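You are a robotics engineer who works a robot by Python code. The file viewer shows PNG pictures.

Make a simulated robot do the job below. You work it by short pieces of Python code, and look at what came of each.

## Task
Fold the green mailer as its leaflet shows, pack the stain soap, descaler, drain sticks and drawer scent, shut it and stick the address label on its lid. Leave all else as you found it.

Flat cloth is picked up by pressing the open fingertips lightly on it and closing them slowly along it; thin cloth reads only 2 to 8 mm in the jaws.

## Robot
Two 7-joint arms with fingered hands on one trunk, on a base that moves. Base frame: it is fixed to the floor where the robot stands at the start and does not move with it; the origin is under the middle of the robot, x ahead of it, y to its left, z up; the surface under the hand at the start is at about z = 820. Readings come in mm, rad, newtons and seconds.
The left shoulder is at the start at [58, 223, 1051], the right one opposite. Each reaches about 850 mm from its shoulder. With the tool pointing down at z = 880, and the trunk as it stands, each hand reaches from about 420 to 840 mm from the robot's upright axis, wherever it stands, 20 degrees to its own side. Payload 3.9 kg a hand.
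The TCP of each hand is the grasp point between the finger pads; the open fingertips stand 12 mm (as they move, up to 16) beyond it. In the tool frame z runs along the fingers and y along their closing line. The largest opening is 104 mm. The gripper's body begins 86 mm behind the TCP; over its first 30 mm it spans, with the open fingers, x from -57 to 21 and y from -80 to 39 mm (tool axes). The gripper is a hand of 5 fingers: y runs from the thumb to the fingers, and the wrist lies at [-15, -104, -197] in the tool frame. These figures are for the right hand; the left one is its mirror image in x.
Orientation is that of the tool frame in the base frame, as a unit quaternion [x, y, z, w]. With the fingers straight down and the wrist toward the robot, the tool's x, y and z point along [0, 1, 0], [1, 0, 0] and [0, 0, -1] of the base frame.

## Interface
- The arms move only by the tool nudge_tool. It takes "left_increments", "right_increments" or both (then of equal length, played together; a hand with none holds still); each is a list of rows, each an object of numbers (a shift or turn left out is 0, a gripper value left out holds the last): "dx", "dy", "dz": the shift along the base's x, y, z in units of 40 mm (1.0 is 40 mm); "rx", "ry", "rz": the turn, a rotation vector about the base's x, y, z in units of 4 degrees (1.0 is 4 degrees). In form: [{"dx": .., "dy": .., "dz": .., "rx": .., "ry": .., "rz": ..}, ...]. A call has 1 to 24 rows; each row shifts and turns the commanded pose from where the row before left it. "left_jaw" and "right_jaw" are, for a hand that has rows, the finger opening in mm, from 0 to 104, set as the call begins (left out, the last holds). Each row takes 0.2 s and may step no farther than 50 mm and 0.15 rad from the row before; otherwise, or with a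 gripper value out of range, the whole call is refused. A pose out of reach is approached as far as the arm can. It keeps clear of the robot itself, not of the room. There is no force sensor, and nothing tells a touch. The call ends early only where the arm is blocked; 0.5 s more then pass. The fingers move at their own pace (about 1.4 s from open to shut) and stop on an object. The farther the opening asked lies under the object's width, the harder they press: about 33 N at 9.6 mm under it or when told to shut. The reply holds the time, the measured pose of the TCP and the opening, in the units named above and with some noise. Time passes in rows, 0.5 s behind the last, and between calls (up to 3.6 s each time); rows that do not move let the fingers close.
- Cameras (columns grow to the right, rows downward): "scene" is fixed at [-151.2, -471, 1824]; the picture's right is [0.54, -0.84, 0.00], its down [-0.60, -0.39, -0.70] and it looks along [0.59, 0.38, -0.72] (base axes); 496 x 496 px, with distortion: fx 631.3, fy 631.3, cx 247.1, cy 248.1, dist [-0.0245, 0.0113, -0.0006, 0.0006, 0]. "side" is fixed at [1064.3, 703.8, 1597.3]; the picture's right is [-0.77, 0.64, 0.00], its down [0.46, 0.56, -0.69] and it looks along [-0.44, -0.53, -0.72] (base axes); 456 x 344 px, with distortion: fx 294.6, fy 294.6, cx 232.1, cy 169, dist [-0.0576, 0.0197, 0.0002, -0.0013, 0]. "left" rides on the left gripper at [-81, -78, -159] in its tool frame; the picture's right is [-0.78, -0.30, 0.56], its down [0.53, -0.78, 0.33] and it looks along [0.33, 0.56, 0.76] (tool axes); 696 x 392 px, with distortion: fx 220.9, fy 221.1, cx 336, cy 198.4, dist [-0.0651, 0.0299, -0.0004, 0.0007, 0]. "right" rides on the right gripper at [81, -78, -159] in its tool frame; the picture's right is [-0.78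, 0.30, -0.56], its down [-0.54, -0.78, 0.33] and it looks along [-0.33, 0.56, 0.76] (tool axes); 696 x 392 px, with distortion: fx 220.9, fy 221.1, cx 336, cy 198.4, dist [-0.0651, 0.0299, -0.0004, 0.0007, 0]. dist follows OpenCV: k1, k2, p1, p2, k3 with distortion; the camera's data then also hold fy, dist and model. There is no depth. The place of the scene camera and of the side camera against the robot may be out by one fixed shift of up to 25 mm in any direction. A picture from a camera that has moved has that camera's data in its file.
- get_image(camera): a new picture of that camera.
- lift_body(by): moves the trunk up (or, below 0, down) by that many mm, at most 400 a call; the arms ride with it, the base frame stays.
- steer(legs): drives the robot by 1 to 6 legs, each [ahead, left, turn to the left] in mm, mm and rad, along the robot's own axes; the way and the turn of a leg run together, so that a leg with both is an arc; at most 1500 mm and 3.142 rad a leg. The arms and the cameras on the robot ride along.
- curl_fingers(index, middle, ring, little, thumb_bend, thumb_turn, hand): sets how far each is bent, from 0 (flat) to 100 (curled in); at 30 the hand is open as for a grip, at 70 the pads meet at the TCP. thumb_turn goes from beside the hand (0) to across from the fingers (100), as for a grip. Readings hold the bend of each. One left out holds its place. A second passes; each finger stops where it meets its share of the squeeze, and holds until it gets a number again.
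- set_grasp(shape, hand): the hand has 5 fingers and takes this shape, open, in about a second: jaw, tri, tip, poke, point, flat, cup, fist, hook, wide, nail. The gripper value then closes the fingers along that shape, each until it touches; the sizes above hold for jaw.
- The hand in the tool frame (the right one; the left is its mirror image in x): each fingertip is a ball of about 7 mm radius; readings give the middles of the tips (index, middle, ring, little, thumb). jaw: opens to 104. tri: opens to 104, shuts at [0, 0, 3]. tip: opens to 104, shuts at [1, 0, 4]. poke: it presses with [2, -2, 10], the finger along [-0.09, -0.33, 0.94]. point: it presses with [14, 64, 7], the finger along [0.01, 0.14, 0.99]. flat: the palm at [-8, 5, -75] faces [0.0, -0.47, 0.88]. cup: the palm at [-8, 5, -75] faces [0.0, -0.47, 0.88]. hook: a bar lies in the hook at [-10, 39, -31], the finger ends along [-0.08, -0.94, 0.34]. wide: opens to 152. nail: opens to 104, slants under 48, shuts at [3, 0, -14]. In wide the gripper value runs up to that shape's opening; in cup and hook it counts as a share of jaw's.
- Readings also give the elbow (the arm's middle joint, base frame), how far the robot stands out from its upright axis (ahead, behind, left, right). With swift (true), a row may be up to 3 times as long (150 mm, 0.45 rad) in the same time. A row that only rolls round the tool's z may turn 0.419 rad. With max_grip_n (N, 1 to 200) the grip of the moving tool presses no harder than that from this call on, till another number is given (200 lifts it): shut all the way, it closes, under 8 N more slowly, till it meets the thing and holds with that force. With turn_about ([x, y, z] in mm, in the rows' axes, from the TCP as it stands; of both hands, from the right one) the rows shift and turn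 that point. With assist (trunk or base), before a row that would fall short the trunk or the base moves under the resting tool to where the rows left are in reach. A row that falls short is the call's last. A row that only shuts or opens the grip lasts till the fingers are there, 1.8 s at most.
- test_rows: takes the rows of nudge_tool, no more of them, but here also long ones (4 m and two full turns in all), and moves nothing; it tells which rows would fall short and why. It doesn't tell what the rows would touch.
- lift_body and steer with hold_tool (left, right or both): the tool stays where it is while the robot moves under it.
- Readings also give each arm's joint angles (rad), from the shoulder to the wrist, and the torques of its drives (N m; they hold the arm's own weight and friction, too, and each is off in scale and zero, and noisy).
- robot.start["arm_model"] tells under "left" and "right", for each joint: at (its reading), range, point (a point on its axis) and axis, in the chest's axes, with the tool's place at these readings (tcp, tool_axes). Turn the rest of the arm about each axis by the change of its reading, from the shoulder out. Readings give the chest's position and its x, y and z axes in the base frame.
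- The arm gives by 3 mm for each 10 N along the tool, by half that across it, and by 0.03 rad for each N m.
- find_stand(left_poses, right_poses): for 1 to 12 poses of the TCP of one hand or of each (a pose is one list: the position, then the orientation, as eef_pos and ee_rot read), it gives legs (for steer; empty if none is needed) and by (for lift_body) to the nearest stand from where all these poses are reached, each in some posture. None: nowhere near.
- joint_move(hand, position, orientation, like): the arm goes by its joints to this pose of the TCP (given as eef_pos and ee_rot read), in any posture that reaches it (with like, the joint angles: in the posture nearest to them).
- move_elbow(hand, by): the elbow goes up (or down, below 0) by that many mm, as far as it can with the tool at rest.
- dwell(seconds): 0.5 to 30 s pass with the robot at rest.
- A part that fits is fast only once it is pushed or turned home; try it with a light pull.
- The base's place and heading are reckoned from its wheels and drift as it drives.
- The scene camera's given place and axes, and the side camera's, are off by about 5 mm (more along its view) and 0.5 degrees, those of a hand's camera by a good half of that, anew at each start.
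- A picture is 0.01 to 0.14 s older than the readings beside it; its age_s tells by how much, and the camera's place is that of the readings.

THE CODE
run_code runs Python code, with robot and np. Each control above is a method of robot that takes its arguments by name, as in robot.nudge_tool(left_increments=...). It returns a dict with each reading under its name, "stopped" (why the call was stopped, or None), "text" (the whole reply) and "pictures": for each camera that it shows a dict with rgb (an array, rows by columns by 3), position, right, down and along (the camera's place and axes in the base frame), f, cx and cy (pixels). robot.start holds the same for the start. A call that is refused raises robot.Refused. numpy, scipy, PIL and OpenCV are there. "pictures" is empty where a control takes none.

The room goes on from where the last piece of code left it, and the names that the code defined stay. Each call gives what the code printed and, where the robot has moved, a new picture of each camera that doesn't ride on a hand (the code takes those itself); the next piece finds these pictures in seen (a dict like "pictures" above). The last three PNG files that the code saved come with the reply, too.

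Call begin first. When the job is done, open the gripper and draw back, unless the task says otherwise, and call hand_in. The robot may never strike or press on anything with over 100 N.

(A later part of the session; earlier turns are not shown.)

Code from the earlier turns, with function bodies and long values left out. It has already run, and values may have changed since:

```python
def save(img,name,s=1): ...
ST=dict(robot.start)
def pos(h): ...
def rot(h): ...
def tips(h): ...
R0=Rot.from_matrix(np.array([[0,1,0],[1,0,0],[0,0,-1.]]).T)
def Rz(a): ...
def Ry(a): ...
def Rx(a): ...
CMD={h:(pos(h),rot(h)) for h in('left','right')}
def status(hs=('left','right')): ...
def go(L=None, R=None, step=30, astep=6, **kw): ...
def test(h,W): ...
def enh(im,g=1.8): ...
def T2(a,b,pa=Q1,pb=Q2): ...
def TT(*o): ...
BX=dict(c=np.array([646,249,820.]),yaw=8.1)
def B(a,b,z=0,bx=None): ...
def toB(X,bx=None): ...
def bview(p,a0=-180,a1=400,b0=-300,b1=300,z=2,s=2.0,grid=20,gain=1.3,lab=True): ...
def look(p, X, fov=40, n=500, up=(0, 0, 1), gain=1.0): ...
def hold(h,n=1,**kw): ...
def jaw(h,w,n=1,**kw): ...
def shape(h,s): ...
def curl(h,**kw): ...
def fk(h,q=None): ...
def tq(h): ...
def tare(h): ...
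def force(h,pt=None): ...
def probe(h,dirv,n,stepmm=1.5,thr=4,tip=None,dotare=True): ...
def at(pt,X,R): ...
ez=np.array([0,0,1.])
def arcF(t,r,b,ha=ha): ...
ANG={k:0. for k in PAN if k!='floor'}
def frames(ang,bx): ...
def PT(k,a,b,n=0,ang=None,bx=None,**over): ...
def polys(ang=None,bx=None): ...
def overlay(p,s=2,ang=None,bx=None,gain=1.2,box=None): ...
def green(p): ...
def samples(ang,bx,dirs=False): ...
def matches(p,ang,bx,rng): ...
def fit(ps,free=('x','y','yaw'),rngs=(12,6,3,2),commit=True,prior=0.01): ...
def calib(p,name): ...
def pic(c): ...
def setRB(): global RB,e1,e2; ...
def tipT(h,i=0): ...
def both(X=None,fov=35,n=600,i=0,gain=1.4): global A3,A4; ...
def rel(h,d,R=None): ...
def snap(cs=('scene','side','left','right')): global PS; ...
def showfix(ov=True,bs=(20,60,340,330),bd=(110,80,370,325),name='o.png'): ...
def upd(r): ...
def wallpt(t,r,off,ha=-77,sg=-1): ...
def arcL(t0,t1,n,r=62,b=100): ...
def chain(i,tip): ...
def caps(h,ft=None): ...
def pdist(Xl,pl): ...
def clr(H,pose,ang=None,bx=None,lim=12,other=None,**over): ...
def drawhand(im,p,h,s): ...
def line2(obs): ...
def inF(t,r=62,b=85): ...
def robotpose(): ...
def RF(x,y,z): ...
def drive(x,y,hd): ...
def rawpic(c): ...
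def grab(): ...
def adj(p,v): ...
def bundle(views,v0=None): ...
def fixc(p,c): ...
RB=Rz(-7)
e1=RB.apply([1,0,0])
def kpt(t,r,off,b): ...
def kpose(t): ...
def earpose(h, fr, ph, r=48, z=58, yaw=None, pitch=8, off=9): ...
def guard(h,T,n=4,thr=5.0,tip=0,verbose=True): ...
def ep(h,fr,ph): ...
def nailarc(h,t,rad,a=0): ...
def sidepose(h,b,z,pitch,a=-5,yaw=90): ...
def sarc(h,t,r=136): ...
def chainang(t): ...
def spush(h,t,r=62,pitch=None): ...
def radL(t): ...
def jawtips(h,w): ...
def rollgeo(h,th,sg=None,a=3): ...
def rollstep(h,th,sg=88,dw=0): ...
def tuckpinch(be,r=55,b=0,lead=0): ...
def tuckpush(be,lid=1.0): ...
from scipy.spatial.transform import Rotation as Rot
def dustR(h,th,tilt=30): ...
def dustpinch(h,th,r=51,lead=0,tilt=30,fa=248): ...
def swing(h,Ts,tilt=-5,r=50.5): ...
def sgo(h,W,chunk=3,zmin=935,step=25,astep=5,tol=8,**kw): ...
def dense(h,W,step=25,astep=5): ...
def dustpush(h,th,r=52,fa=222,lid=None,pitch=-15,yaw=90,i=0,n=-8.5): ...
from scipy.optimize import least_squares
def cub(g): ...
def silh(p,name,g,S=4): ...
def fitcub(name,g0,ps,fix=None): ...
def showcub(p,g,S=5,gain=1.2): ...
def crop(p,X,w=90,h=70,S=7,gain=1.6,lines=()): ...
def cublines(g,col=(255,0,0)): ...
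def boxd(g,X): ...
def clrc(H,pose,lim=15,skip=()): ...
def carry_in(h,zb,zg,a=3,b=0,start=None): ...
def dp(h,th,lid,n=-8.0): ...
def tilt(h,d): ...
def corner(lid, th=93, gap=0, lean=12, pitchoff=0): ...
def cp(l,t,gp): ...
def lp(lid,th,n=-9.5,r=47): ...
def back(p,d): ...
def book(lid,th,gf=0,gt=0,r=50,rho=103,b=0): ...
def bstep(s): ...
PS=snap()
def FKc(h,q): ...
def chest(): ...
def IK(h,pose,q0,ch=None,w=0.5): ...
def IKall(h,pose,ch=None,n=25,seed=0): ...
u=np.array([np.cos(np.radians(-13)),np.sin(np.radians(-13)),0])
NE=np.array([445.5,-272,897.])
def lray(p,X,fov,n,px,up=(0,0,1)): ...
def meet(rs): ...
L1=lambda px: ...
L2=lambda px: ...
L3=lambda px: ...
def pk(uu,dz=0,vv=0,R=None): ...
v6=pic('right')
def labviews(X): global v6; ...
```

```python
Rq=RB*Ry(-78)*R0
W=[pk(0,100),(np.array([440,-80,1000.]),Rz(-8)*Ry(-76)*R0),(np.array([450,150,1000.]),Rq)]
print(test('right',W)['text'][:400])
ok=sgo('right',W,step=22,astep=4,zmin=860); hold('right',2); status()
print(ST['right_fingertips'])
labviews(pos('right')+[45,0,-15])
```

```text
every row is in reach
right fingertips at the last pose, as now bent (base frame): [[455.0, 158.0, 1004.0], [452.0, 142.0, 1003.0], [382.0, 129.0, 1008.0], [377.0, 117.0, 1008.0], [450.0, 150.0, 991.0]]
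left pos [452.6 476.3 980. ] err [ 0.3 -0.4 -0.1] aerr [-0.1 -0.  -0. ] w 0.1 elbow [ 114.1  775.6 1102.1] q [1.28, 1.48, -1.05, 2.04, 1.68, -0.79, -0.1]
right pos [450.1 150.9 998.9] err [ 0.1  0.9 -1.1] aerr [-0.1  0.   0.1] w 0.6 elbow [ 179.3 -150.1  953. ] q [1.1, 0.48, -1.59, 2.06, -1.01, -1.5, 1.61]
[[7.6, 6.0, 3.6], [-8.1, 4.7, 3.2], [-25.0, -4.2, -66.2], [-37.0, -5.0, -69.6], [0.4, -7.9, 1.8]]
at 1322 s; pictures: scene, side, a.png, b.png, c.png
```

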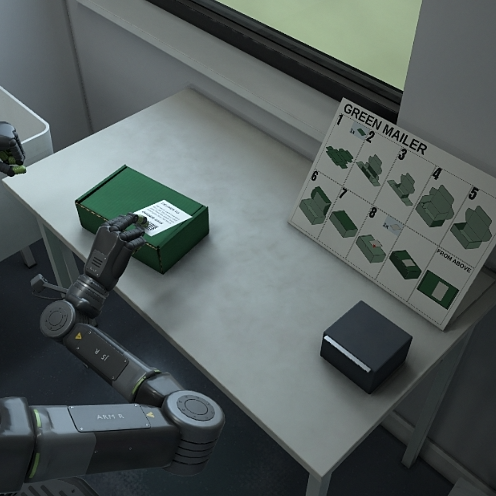

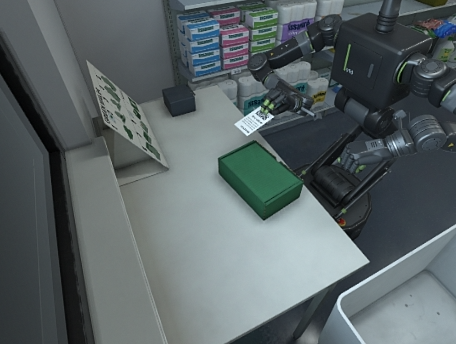

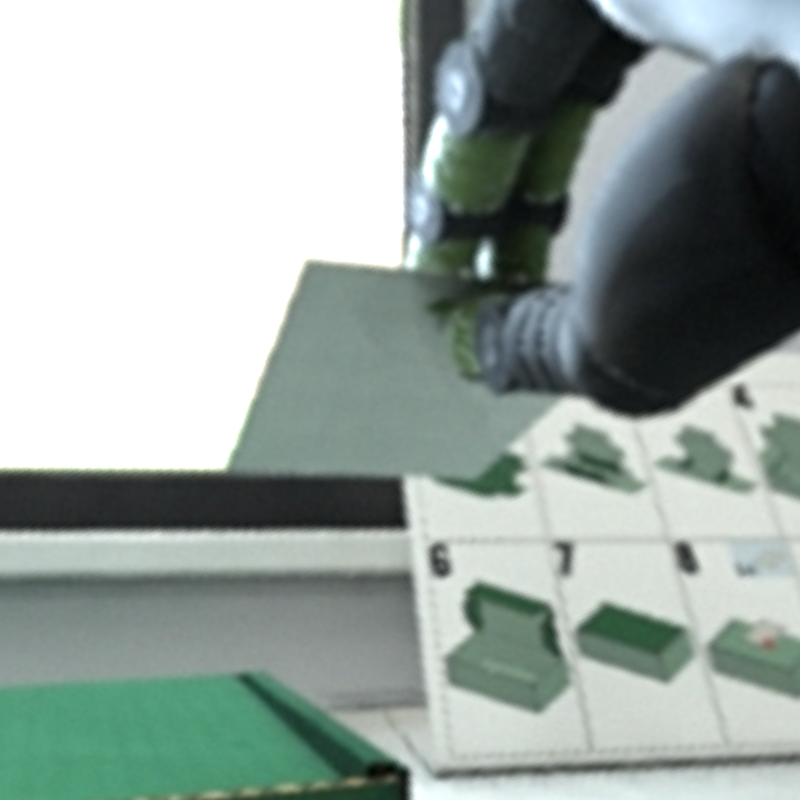

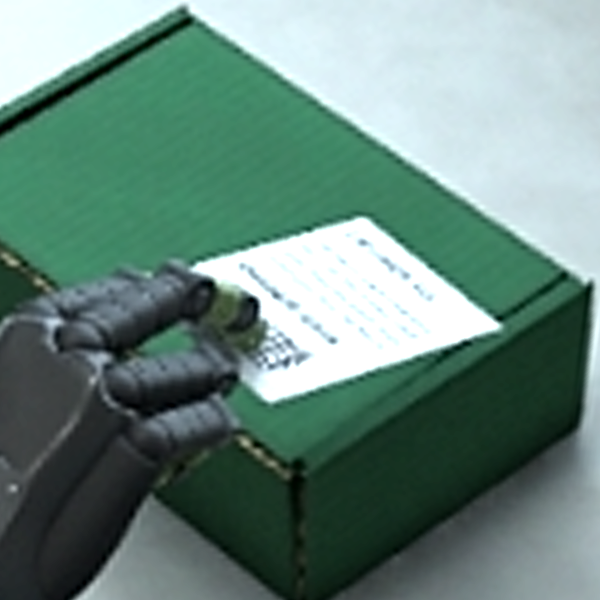

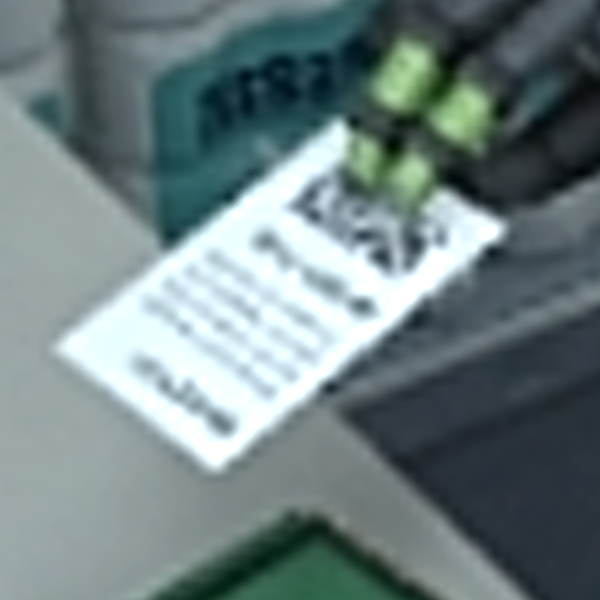

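```python
Xv=pos('right')+[45,0,-15]
pS,pD=pic('scene'),pic('side')
obs=[('r','NL',lray(v6,Xv,45,800,(307,259))),('r','FL',lray(v6,Xv,45,800,(226,470))),('r','FR',lray(v6,Xv,45,800,(476,477))),
('s','FL',lray(pS,Xv,10,600,(363,216))),('s','FR',lray(pS,Xv,10,600,(502,328))),('s','NR',lray(pS,Xv,10,600,(273,403))),
('s','FL',lray(pD,Xv,10,600,(217,472))),('s','FR',lray(pD,Xv,10,600,(54,348))),('s','NL',lray(pD,Xv,10,600,(505,229))),('s','NR',lray(pD,Xv,10,600,(338,119)))]
LC={'NL':np.array([-57.3,38.2,0]),'NR':np.array([-57.3,-38.2,0]),'FL':np.array([57.3,38.2,0]),'FR':np.array([57.3,-38.2,0])}
pT,RT=pos('right'),rot('right')
def labres(x):
    R=Rz(x[3])*Ry(x[4])*Rx(x[5]); out=[]
    for k,nm,(C,w) in obs:
        X=R.apply(LC[nm])+x[:3]+(x[6:9] if k=='s' else 0)
        out+=list(np.cross(X-C,w)/(0.5 if k=='r' else 1.5))
    pin=pT+RT.apply([0,-1.2,2.7]); out.append(np.dot(pin-x[:3],R.apply([0,0,1]))/0.7)
    return np.r_[out,x[6:9]/6]
s=least_squares(labres,np.r_[pT+[45,0,-15],-4,20,0,0,0,0]); print(s.x.round(1),np.abs(s.fun).max())
RLab=Rz(s.x[3])*Ry(s.x[4])*Rx(s.x[5]); LT=(RT.inv().apply(s.x[:3]-pT),RT.inv()*RLab); print(LT[0],LT[1].as_matrix().round(2).tolist())
print('pinch in label',RLab.inv().apply(pT+RT.apply([0,-1.2,2.7])-s.x[:3]))
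x,y,hd=ST['robot x, y, heading']
d=Rot.from_euler('z',-hd).apply([78,45,0])
r=robot.steer(legs=[[float(d[0]),float(d[1]),0.0]]); upd(r); print(r['stopped'])
for h in ('left','right'): CMD[h]=(pos(h),rot(h))
status(); print(ST['robot x, y, heading'],ST['chest position'])
```

```text
[496.6 146.3 985.1  -6.3  15.8   0.7  -0.   -2.8  -0.1] 1.1898522280257946
[-1.6 -3.8 48.5] [[-0.04, 1.0, -0.03], [-0.07, 0.02, 1.0], [1.0, 0.05, 0.06]]
pinch in label [-45.9  -0.5  -0.4]
None
left pos [531.7 520.9 978.9] err [0. 0. 0.] aerr [0. 0. 0.] w 0.1 elbow [ 194.2  820.5 1101.6] q [1.28, 1.48, -1.05, 2.04, 1.67, -0.79, -0.1]
right pos [529.4 194.8 998.6] err [0. 0. 0.] aerr [0. 0. 0.] w 0.6 elbow [ 255.5 -106.1  953.4] q [1.1, 0.48, -1.59, 2.06, -1.01, -1.5, 1.61]
[28.7, 293.6, -0.156] [22.2, 295.7, 1115.0]
at 1324 s; pictures: scene, side
```

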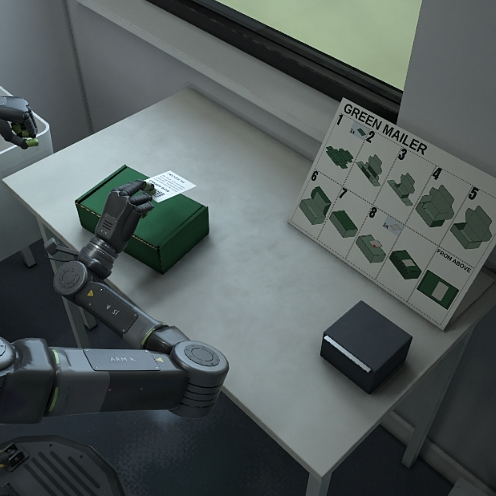

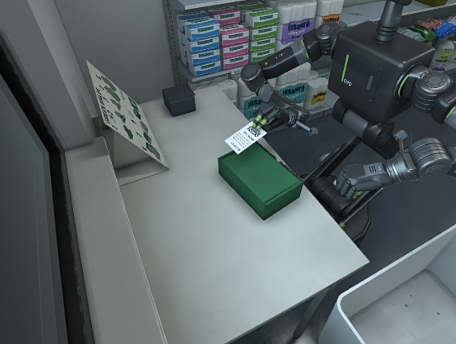

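```python
shape('left','poke'); print(ST['left_fingertips'])
ZL=80.5
def labpose(tau,dz=0,da=0,db=0,dyaw=0):
    Rl=RB*Rz(dyaw)*Ry(tau)
    far=B(59.3+da,-19+db,ZL+0.5+dz)
    c=far-Rl.apply([57.3,0,0])
    Rt=Rl*LT[1].inv()
    return c-Rt.apply(LT[0]),Rt
RLp=Rz(-58)*Ry(-5)*R0
WL=[(B(-10,200,170),Rz(-58)*Ry(-10)*R0),(B(48,110,135),RLp)]
WR=[labpose(18,45)]
print(test('left',WL)['text'][:300]); print(test('right',WR+[labpose(18,0)])['text'][:300])
print(toB(labpose(18,0)[0]))
ok=sgo('right',WR,step=15,astep=3,zmin=850); ok2=sgo('left',WL,step=25,astep=5); hold('right',2); status()
snap()
old=dict(BX)
r1=fit([PS['left'],PS['right']],('x','y','yaw'),(8,4,2),False)
r2=fit([PS['scene'],PS['side']],('x','y','yaw'),(8,4,2),False)
save(overlay(PS['left'],2),'a.png',1); save(overlay(PS['right'],2),'b.png',1)
```

```text
[[-1.9, 4.1, 4.0], [8.8, -3.2, -42.1], [24.7, -8.0, -50.0], [38.8, -7.8, -56.6], [-11.3, -0.2, -38.7]]
every row is in reach
left fingertips at the last pose, as now bent (base frame): [[633.0, 368.0, 952.0], [637.0, 383.0, 997.0], [647.0, 396.0, 1005.0], [659.0, 404.0, 1011.0], [622.0, 370.0, 994.0]]
every row is in reach
right fingertips at the last pose, as now bent (base frame): [[540.0, 258.0, 940.0], [539.0, 242.0, 939.0], [469.0, 226.0, 948.0], [465.0, 214.0, 948.0], [535.0, 250.0, 928.0]]
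[-41.3 -19.6 114.3]
left pos [632.  370.9 954.9] err [ 0.2 -2.2 -0.1] aerr [-0.  -0.  -0.3] w 0.1 elbow [ 371.8  684.5 1071.3] q [1.46, 0.78, -1.15, 1.52, 1.54, -1.11, -0.2]
right pos [535.7 249.5 978.7] err [ 1.4 -0.1 -0.6] aerr [ 0.   0.1 -0.2] w 0.6 elbow [271.4 -64.6 934.2] q [1.08, 0.34, -1.6, 1.97, -1.0, -1.49, 1.58]
fit n [93, 167] med 0.53 c [576.8 265.4 820. ] yaw -2.49 {} {'pitch': 0, 'roll': 0}
fit n [173, 251] med 0.49 c [577.7 263.8 820. ] yaw -3.66 {} {'pitch': 0, 'roll': 0}
at 1331 s; pictures: scene, side, a.png, b.png
```

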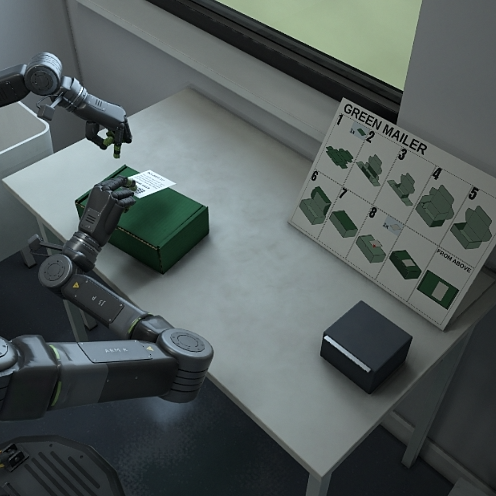

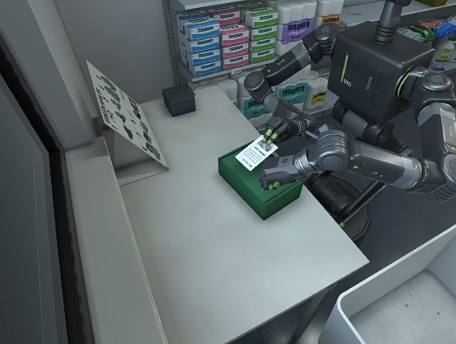

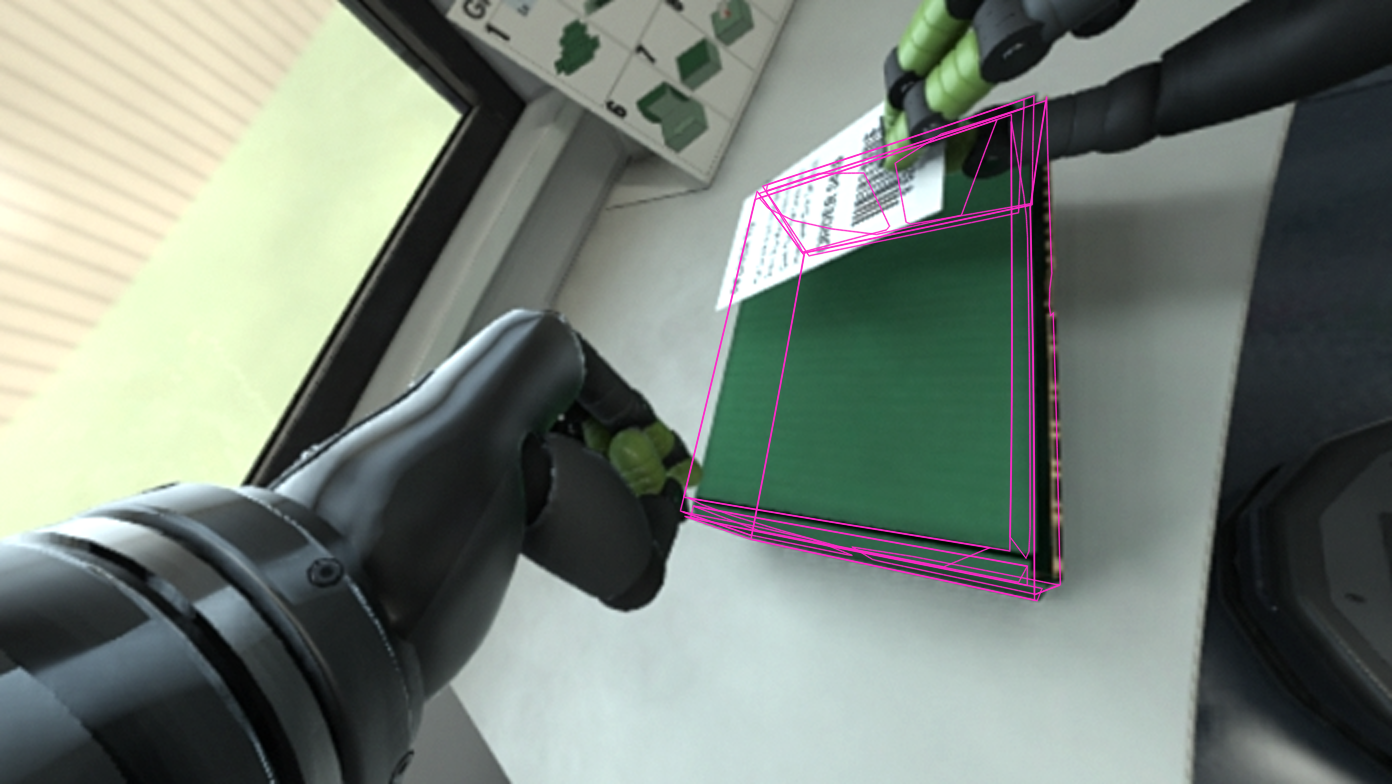

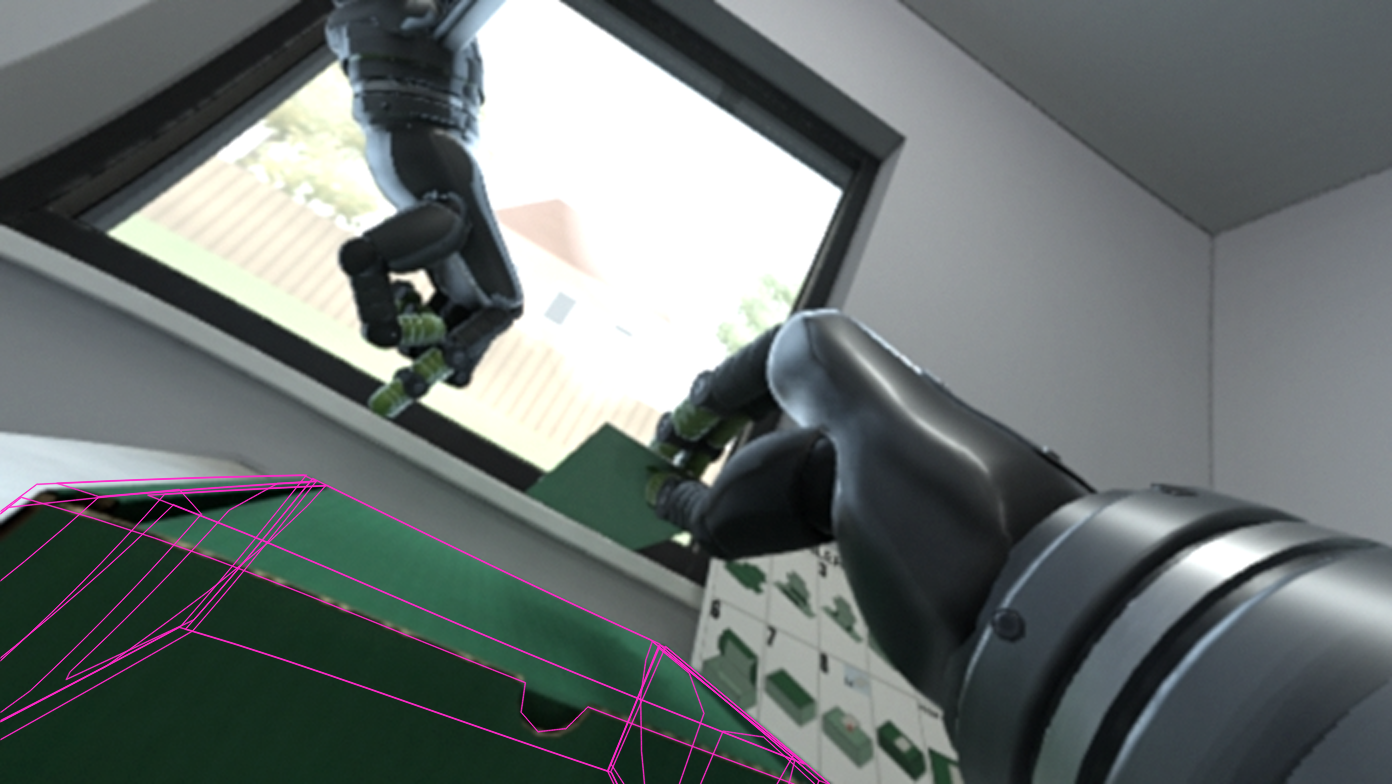

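```python
ANG['K']=90; ANG['lid']=90; ANG['F']=88
r1=fit([PS['left'],PS['right']],('x','y','yaw'),(8,4,2),False)
r2=fit([PS['scene'],PS['side']],('x','y','yaw'),(8,4,2),False)
r3=fit([PS['left'],PS['right']],('x','y','yaw'),(4,2),True); setRB(); print(BX)
ok=sgo('right',[labpose(18,10,da=-1)],step=8,astep=2,zmin=850); hold('right',2); status()
snap()
def topview(p,z=ZL,s=3.0): return bview(p,-110,110,-150,150,z=z,s=s,grid=20,gain=1.3)
save(look(PS['right'],B(0,-19,95),fov=50,n=900,gain=1.5),'a.png',1)
save(look(PS['left'],B(0,-19,90),fov=55,n=900,gain=1.1),'b.png',1)
```

```text
fit n [158, 125] med 0.45 c [575.4 266.4 820. ] yaw -3.66 {} {'pitch': 0, 'roll': 0}
fit n [233, 251] med 0.55 c [577.1 263.5 820. ] yaw -3.41 {} {'pitch': 0, 'roll': 0}
fit n [153, 124] med 0.43 c [575.4 266.4 820. ] yaw -3.68 {} {'pitch': 0, 'roll': 0}
{'c': array([575.4, 266.4, 820. ]), 'yaw': np.float64(-3.680185138879638), 'roll': 0, 'pitch': 0}
left pos [631.9 371.1 954.9] err [ 0.1 -2.  -0.1] aerr [-0.  -0.  -0.3] w 0.1 elbow [ 368.3  685.1 1071.7] q [1.46, 0.78, -1.15, 1.52, 1.54, -1.11, -0.2]
right pos [532.4 249.1 945.1] err [ 0.5 -0.4  0.8] aerr [ 0.   0.1 -0.2] w 0.6 elbow [262.5 -58.9 923.3] q [1.03, 0.33, -1.64, 1.9, -1.06, -1.5, 1.65]
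at 1333 s; pictures: scene, side, a.png, b.png
```

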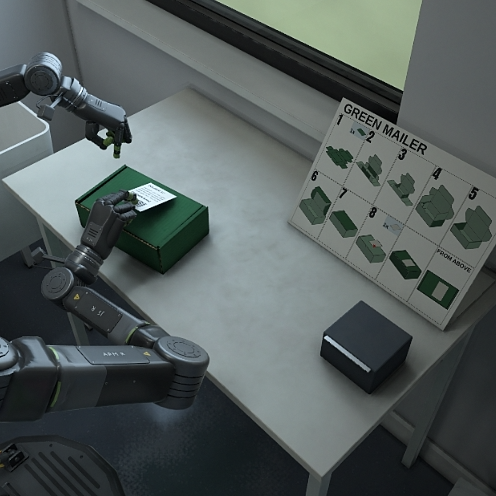

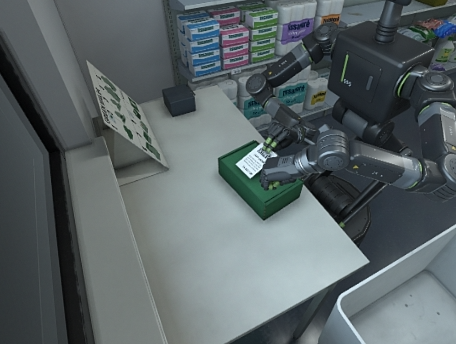

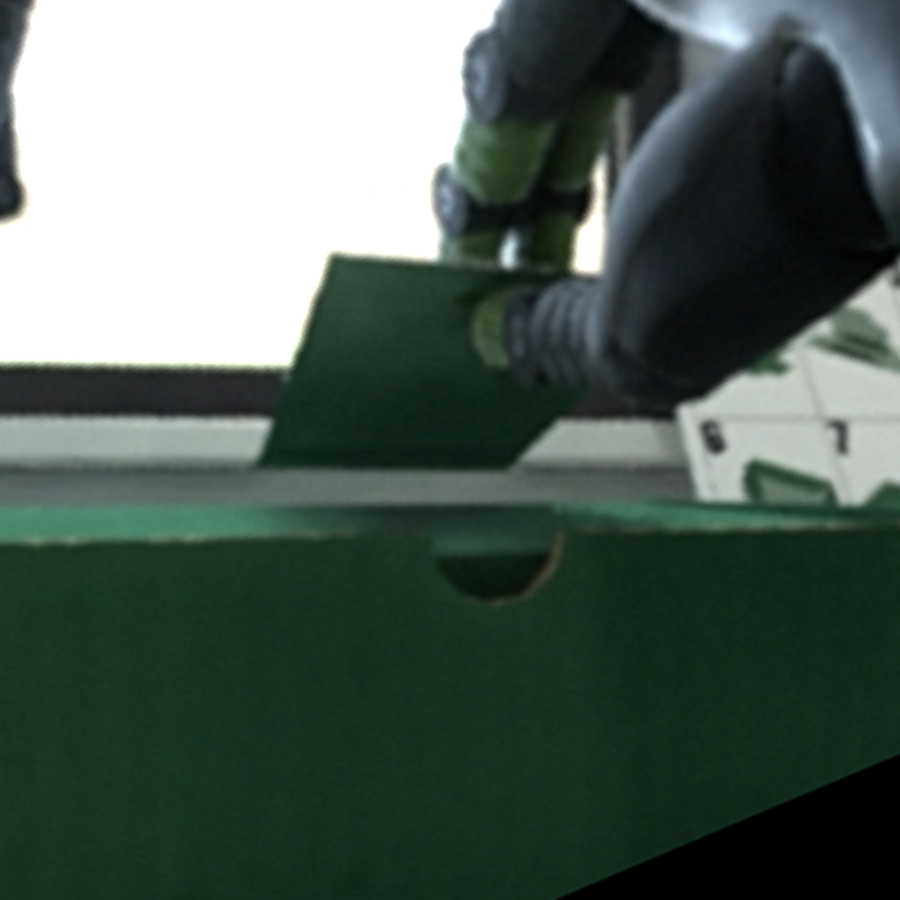

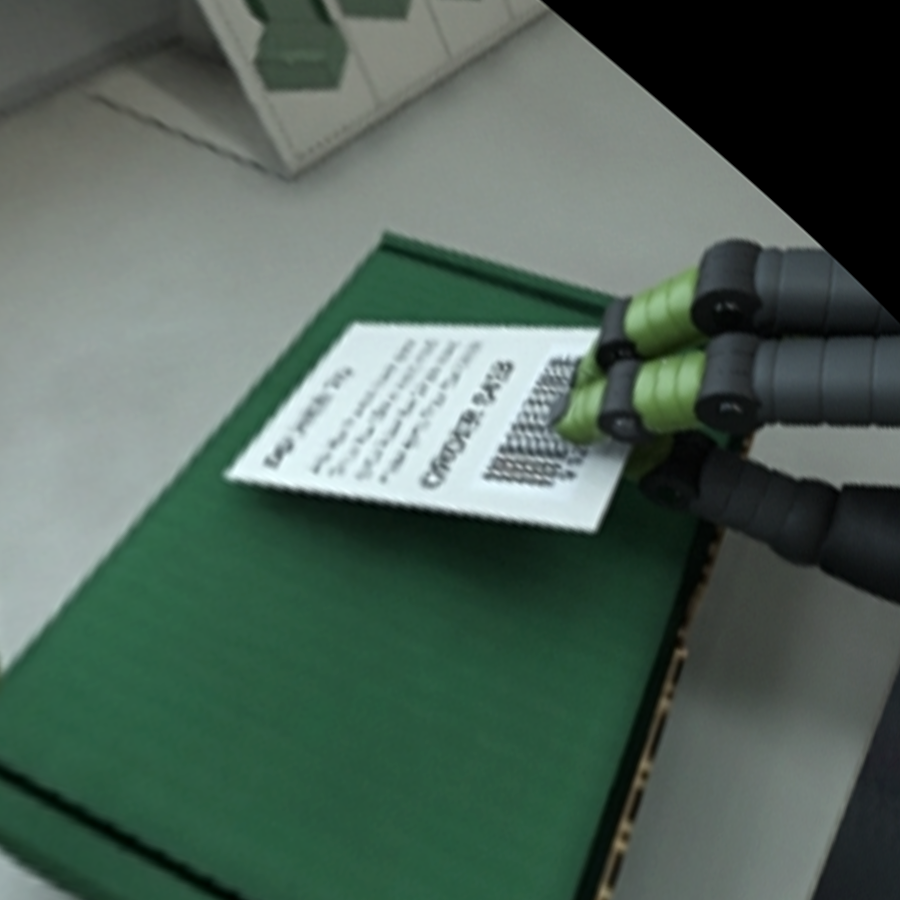

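```python
for nm,a,b in [('NL',(332,253),(595,534)),('FL',(259,467),(223,475)),('FR',(508,468),(353,322))]:
    X,e=meet([lray(PS['right'],B(0,-19,95),50,900,a),lray(PS['left'],B(0,-19,90),55,900,b)]); 
    print(nm,toB(X),e,'model',toB(pos('right')+rot('right').apply(LT[0]+LT[1].apply(LC[nm]))))
def onlid(C,w,z=ZL): return toB(C+w*(820+z-C[2])/w[2])
for px in [(386,232),(0,685),(120,540),(250,385)]: print('back edge',onlid(*lray(PS['left'],B(0,-19,90),55,900,px),z=82))
for px in [(386,232),(600,292)]: print('right edge',onlid(*lray(PS['left'],B(0,-19,90),55,900,px),z=82))
for px in [(0,845),(100,899)]: print('left edge',onlid(*lray(PS['left'],B(0,-19,90),55,900,px),z=82))
for px in [(612,899),(688,652)]: print('front edge',onlid(*lray(PS['left'],B(0,-19,90),55,900,px),z=82))
```

```text
NL [-53.5  20.4 127. ] [0.7, 0.7] model [-50.   18.8 127.2]
FL [55.2 18.5 91.7] [0.2, 0.2] model [58.9 18.5 91.6]
FR [ 53.7 -56.1  92.1] [0.1, 0.1] model [ 58.7 -57.9  91.6]
back edge [  75.1 -120.4   82. ]
back edge [73.1 93.9 82. ]
back edge [74.4 45.4 82. ]
back edge [ 75.9 -23.6  82. ]
right edge [  75.1 -120.4   82. ]
right edge [ -15.  -119.9   82. ]
left edge [ 45.  123.3  82. ]
left edge [ 17.4 122.7  82. ]
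front edge [-82.4  76.6  82. ]
front edge [-82.4  12.1  82. ]
at 1333 s; pictures: none, as the robot has not moved
```

```python
tare('right')
for dz in (5,1,-3):
    go(R=[labpose(18,dz,da=-1,db=0.5)],step=2,quiet=True); print(dz,toB(pos('right')),force('right'))
hold('right',2); snap()
save(look(PS['right'],B(0,-19,95),fov=50,n=900,gain=1.5),'a.png',1)
save(look(PS['left'],B(0,-19,90),fov=55,n=900,gain=1.1),'b.png',1)
for nm in LC: print(nm,toB(pos('right')+rot('right').apply(LT[0]+LT[1].apply(LC[nm]))))
```

```text
5 [-41.9 -18.5 121.3] [1.1 0.3 0.2]
1 [-42.8 -18.3 116.1] [ 0.2 -0.1 -0. ]
-3 [-43.6 -18.5 113. ] [ 0.3 -0.2  0. ]
NL [-51.7  20.4 115.1]
NR [-52.1 -56.  115.1]
FL [57.1 19.9 79.3]
FR [ 56.7 -56.5  79.3]
at 1337 s; pictures: scene, side, a.png, b.png
```

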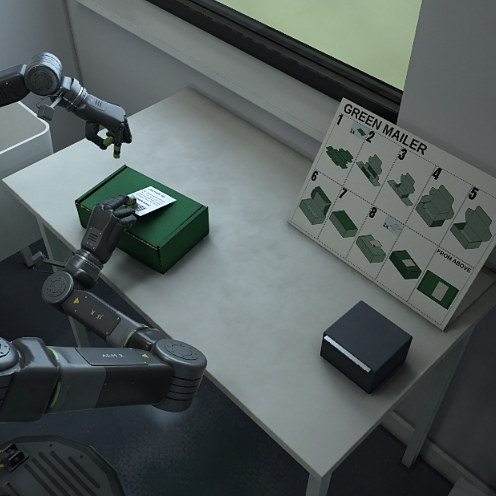

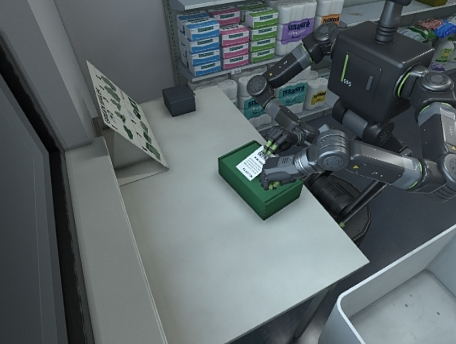

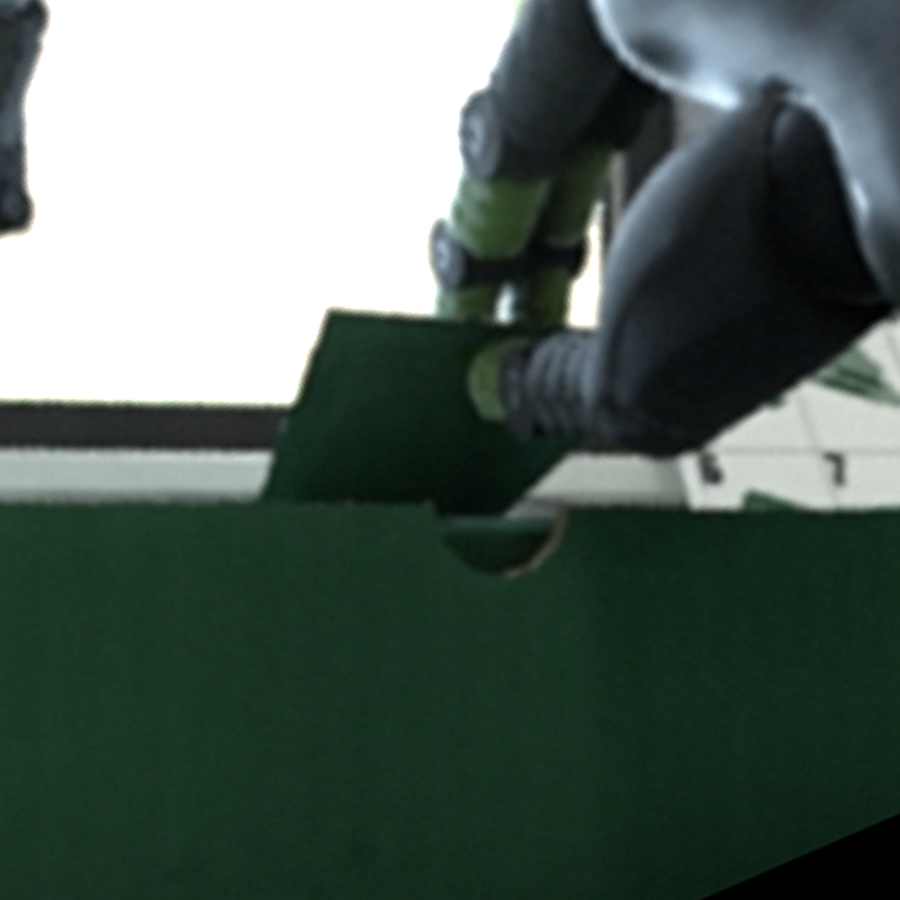

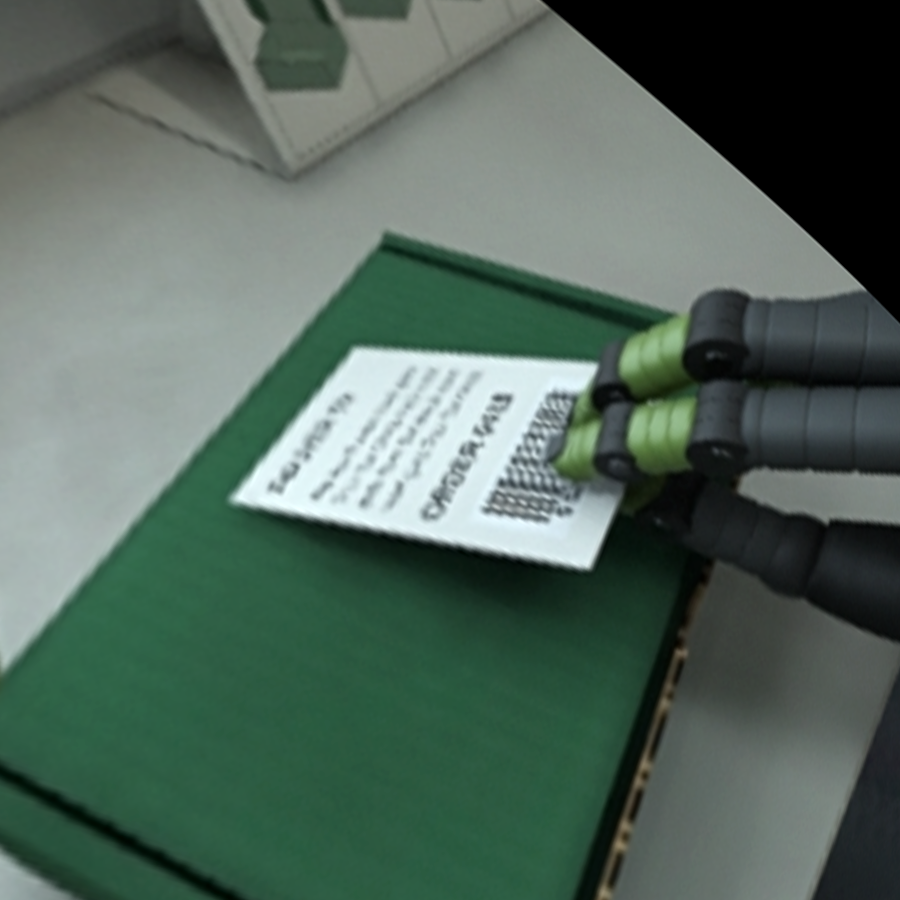

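```python
go(R=[labpose(18,-6.5,da=-1,db=0.5)],step=2,quiet=True); print(toB(pos('right')),force('right'))
def worldcaps(h,pose=None):
    P_,r_,n_=caps(h); p,R=pose or (pos(h),rot(h)); return R.apply(P_)+p,r_,n_
def handgap(poseL=None,poseR=None):
    A,ra,na=worldcaps('left',poseL); Bq,rb,nb=worldcaps('right',poseR)
    D=np.linalg.norm(A[:,None]-Bq[None],axis=2)-ra[:,None]-rb[None]; i,j=np.unravel_index(D.argmin(),D.shape); return round(D.min(),1),na[i],nb[j]
tL=np.array(ST['left_fingertips'][0]); print(tL)
def lpose(a,b,z,R=None): return at(tL,B(a,b,z),R or RLp)
for P_ in (lpose(46,40,120),lpose(46,-19,110),lpose(46,-19,90)): print(handgap(P_))
print(test('left',[lpose(46,40,120),lpose(46,-19,110),lpose(46,-19,88)])['text'][:300])
```

```text
[-41.3 -19.  108.1] [1.1 0.1 0.4]
[-1.6  0.3  2.6]
(np.float64(74.2), np.str_('th1'), np.str_('ix2'))
(np.float64(43.9), np.str_('th0'), np.str_('ix2'))
(np.float64(32.5), np.str_('th0'), np.str_('ix2'))
every row is in reach
left fingertips at the last pose, as now bent (base frame): [[620.0, 244.0, 908.0], [625.0, 257.0, 958.0], [637.0, 268.0, 965.0], [647.0, 277.0, 971.0], [613.0, 248.0, 952.0]]
at 1337 s; pictures: scene, side
```

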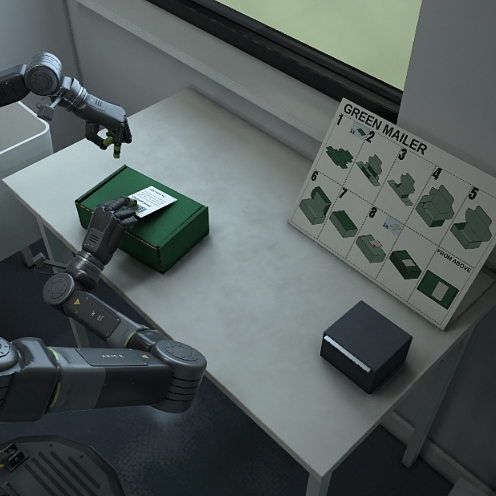

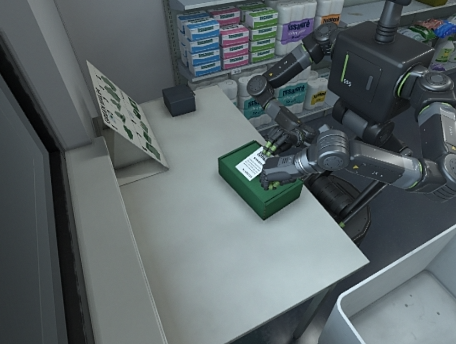

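```python
ok=sgo('left',[lpose(46,40,120),lpose(46,-19,110),lpose(46,-19,101)],step=15,astep=3); hold('left',2)
print(ok,toB(tips('left')[0]),ST['left_fingertips'][0])
tare('left'); tare('right')
for z in (98,96,94.5,93,92,91,90):
    go(L=[lpose(46,-19,z)],step=2,quiet=True)
    f=force('left'); print(z,toB(tips('left')[0]),ST['left_fingertips'][0],f,force('right'))
    if abs(f[2])>2.0: break
snap()
save(look(PS['right'],B(0,-19,95),fov=50,n=900,gain=1.5),'a.png',1)
save(look(PS['left'],B(0,-19,90),fov=80,n=900,gain=1.1),'b.png',1)
```

```text
True [ 47.6 -19.3 100.8] [-1.6, 0.3, 2.6]
98 [ 47.8 -18.7  98.6] [-1.6, 0.3, 2.6] [-0.1  0.5  0.4] [1.  0.2 0.1]
96 [ 46.9 -18.6  95.5] [-1.6, 0.3, 2.6] [ 0.4 -0.  -0.3] [-0.4  0.3  0. ]
94.5 [ 47.5 -18.4  94.9] [-1.6, 0.3, 2.6] [-0.4  0.6  0.5] [1.2 0.4 0.2]
93 [ 48.  -19.5  93.8] [-1.6, 0.3, 2.6] [-0.4  0.6  0.4] [0.6 0.1 0.2]
92 [ 47.6 -19.1  93.5] [-1.6, 0.3, 2.6] [-0.4  0.4  0.3] [-0.6  0.1 -0.2]
91 [ 47. -21.  92.] [-1.9, 1.2, 3.1] [0.  0.1 1.2] [0.4 0.1 0.2]
90 [ 45.2 -18.4  90.8] [-2.0, -0.4, 2.7] [0.  0.1 2. ] [-0.2 -0.2 -0.3]
at 1346 s; pictures: scene, side, a.png, b.png
```

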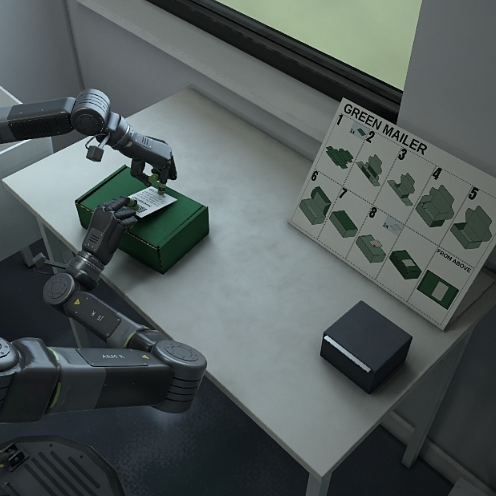

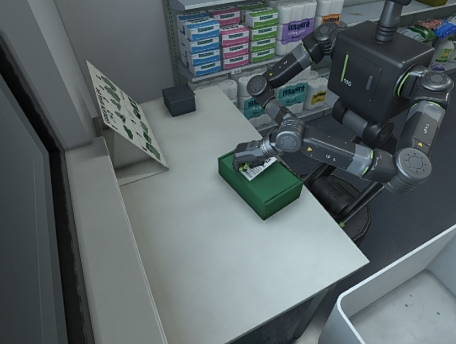

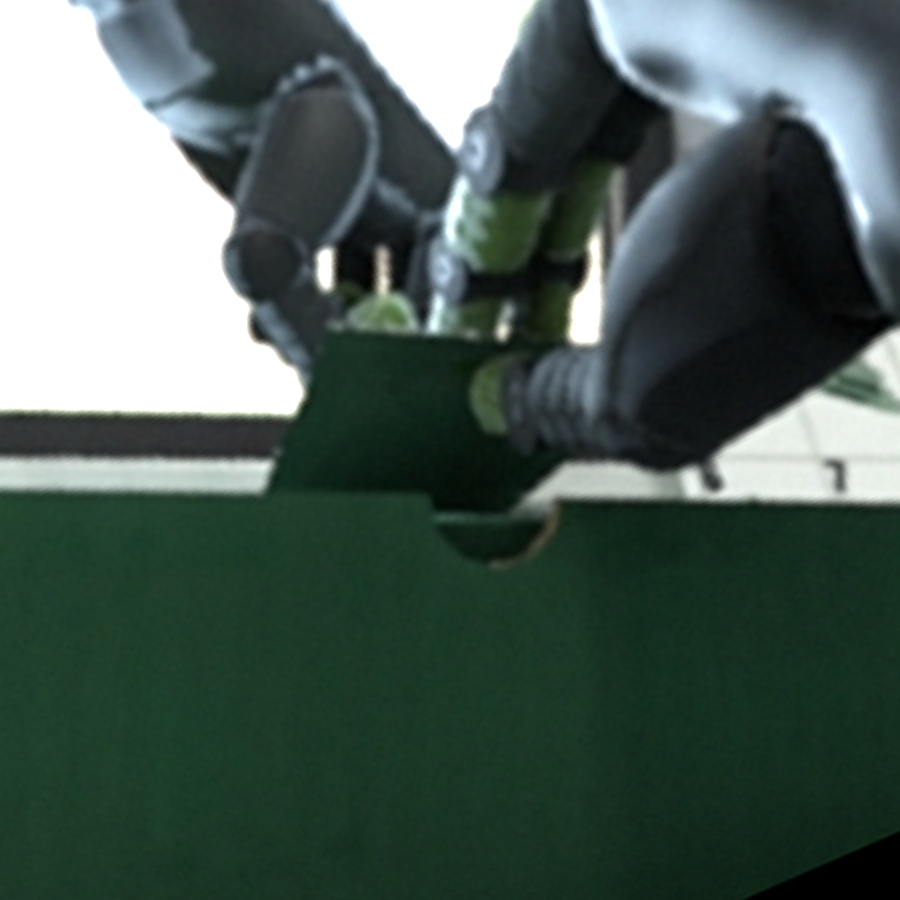

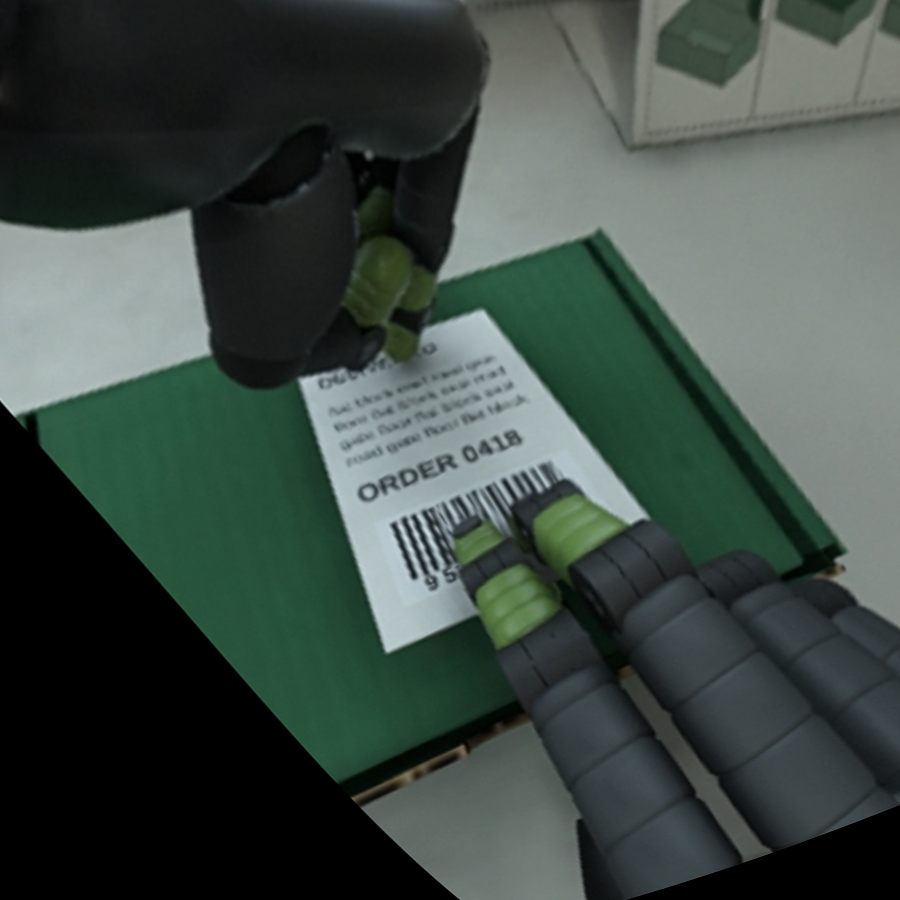

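```python
print(ST['right_bend'])
b=ST['right_bend']
curl('right',index=b[0]-12,middle=b[1]-12)
print(ST['right_bend'],ST['right_fingertips'],toB(tips('right')[4]),force('left'))
snap()
save(look(PS['right'],B(0,-19,95),fov=50,n=700,gain=1.5),'a.png',1)
save(look(PS['left'],B(0,-19,90),fov=80,n=900,gain=1.1),'b.png',1)
```

```text
[70.0, 71.0, 100.0, 100.0, 71.0, 100.0]
[66.0, 66.0, 100.0, 100.0, 71.0, 100.0] [[8.7, 12.4, 4.7], [-7.6, 11.7, 2.9], [-25.0, -4.2, -66.2], [-37.0, -5.5, -71.5], [-1.3, -7.2, 2.0]] [-41.7 -19.7 101.3] [ 1.  -0.2  1.6]
at 1348 s; pictures: scene, side, a.png, b.png
```

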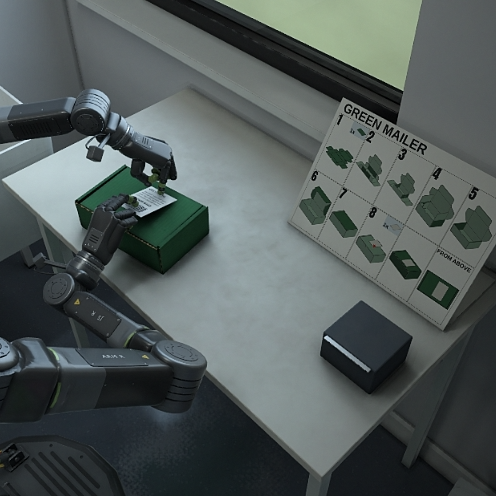

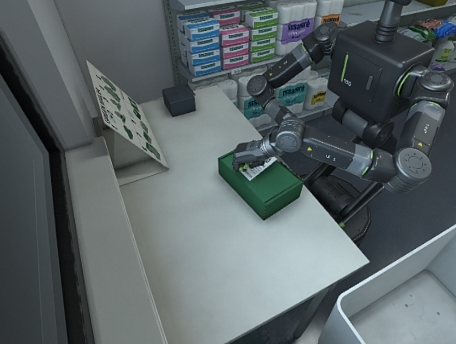

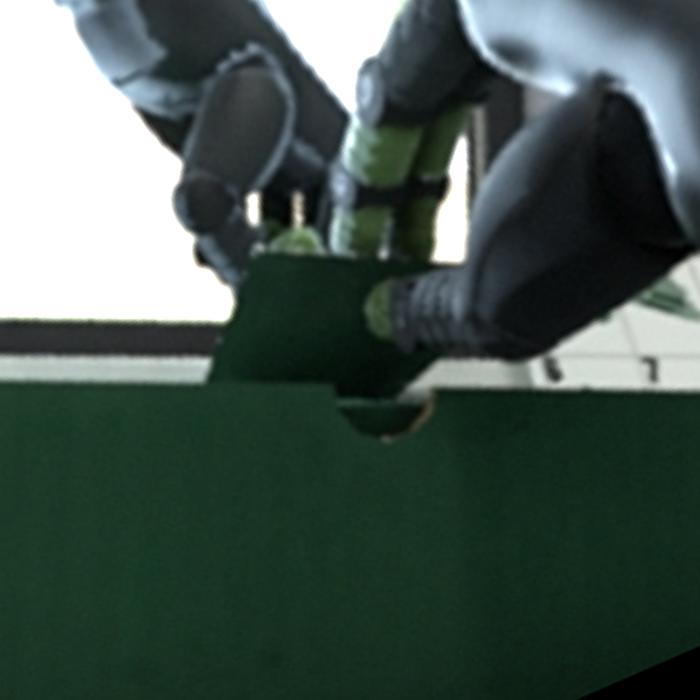

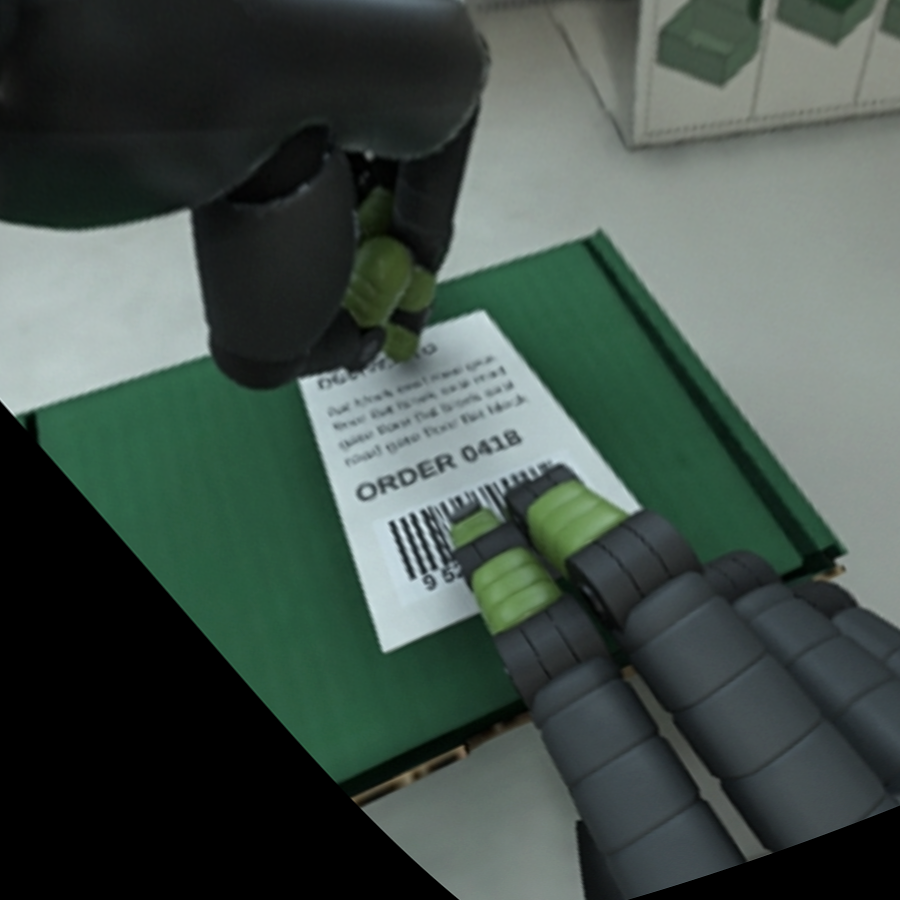

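```python
pR,RR=CMD['right']
go(L=[lpose(46,-19,89.3)],step=2,quiet=True); print(force('left'))
go(R=[(pR-e1*10+ez*2.7,RR)],step=1.5,quiet=True); print(force('left'))
p=pic('left'); save(look(p,B(0,-19,90),fov=80,n=700,gain=1.1),'a.png',1)
go(R=[(pR-e1*26+ez*2.7,RR)],step=1.5,quiet=True); print(force('left'))
hold('right',3)
snap()
save(look(PS['left'],B(0,-19,90),fov=80,n=900,gain=1.1),'b.png',1)
save(look(PS['right'],B(0,-19,95),fov=50,n=700,gain=1.5),'c.png',1)
```

```text
[0.7 1.3 4.5]
[1.2 1.  5.1]
[ 0.4 -0.  -0.4]
at 1354 s; pictures: scene, side, a.png, b.png, c.png
```

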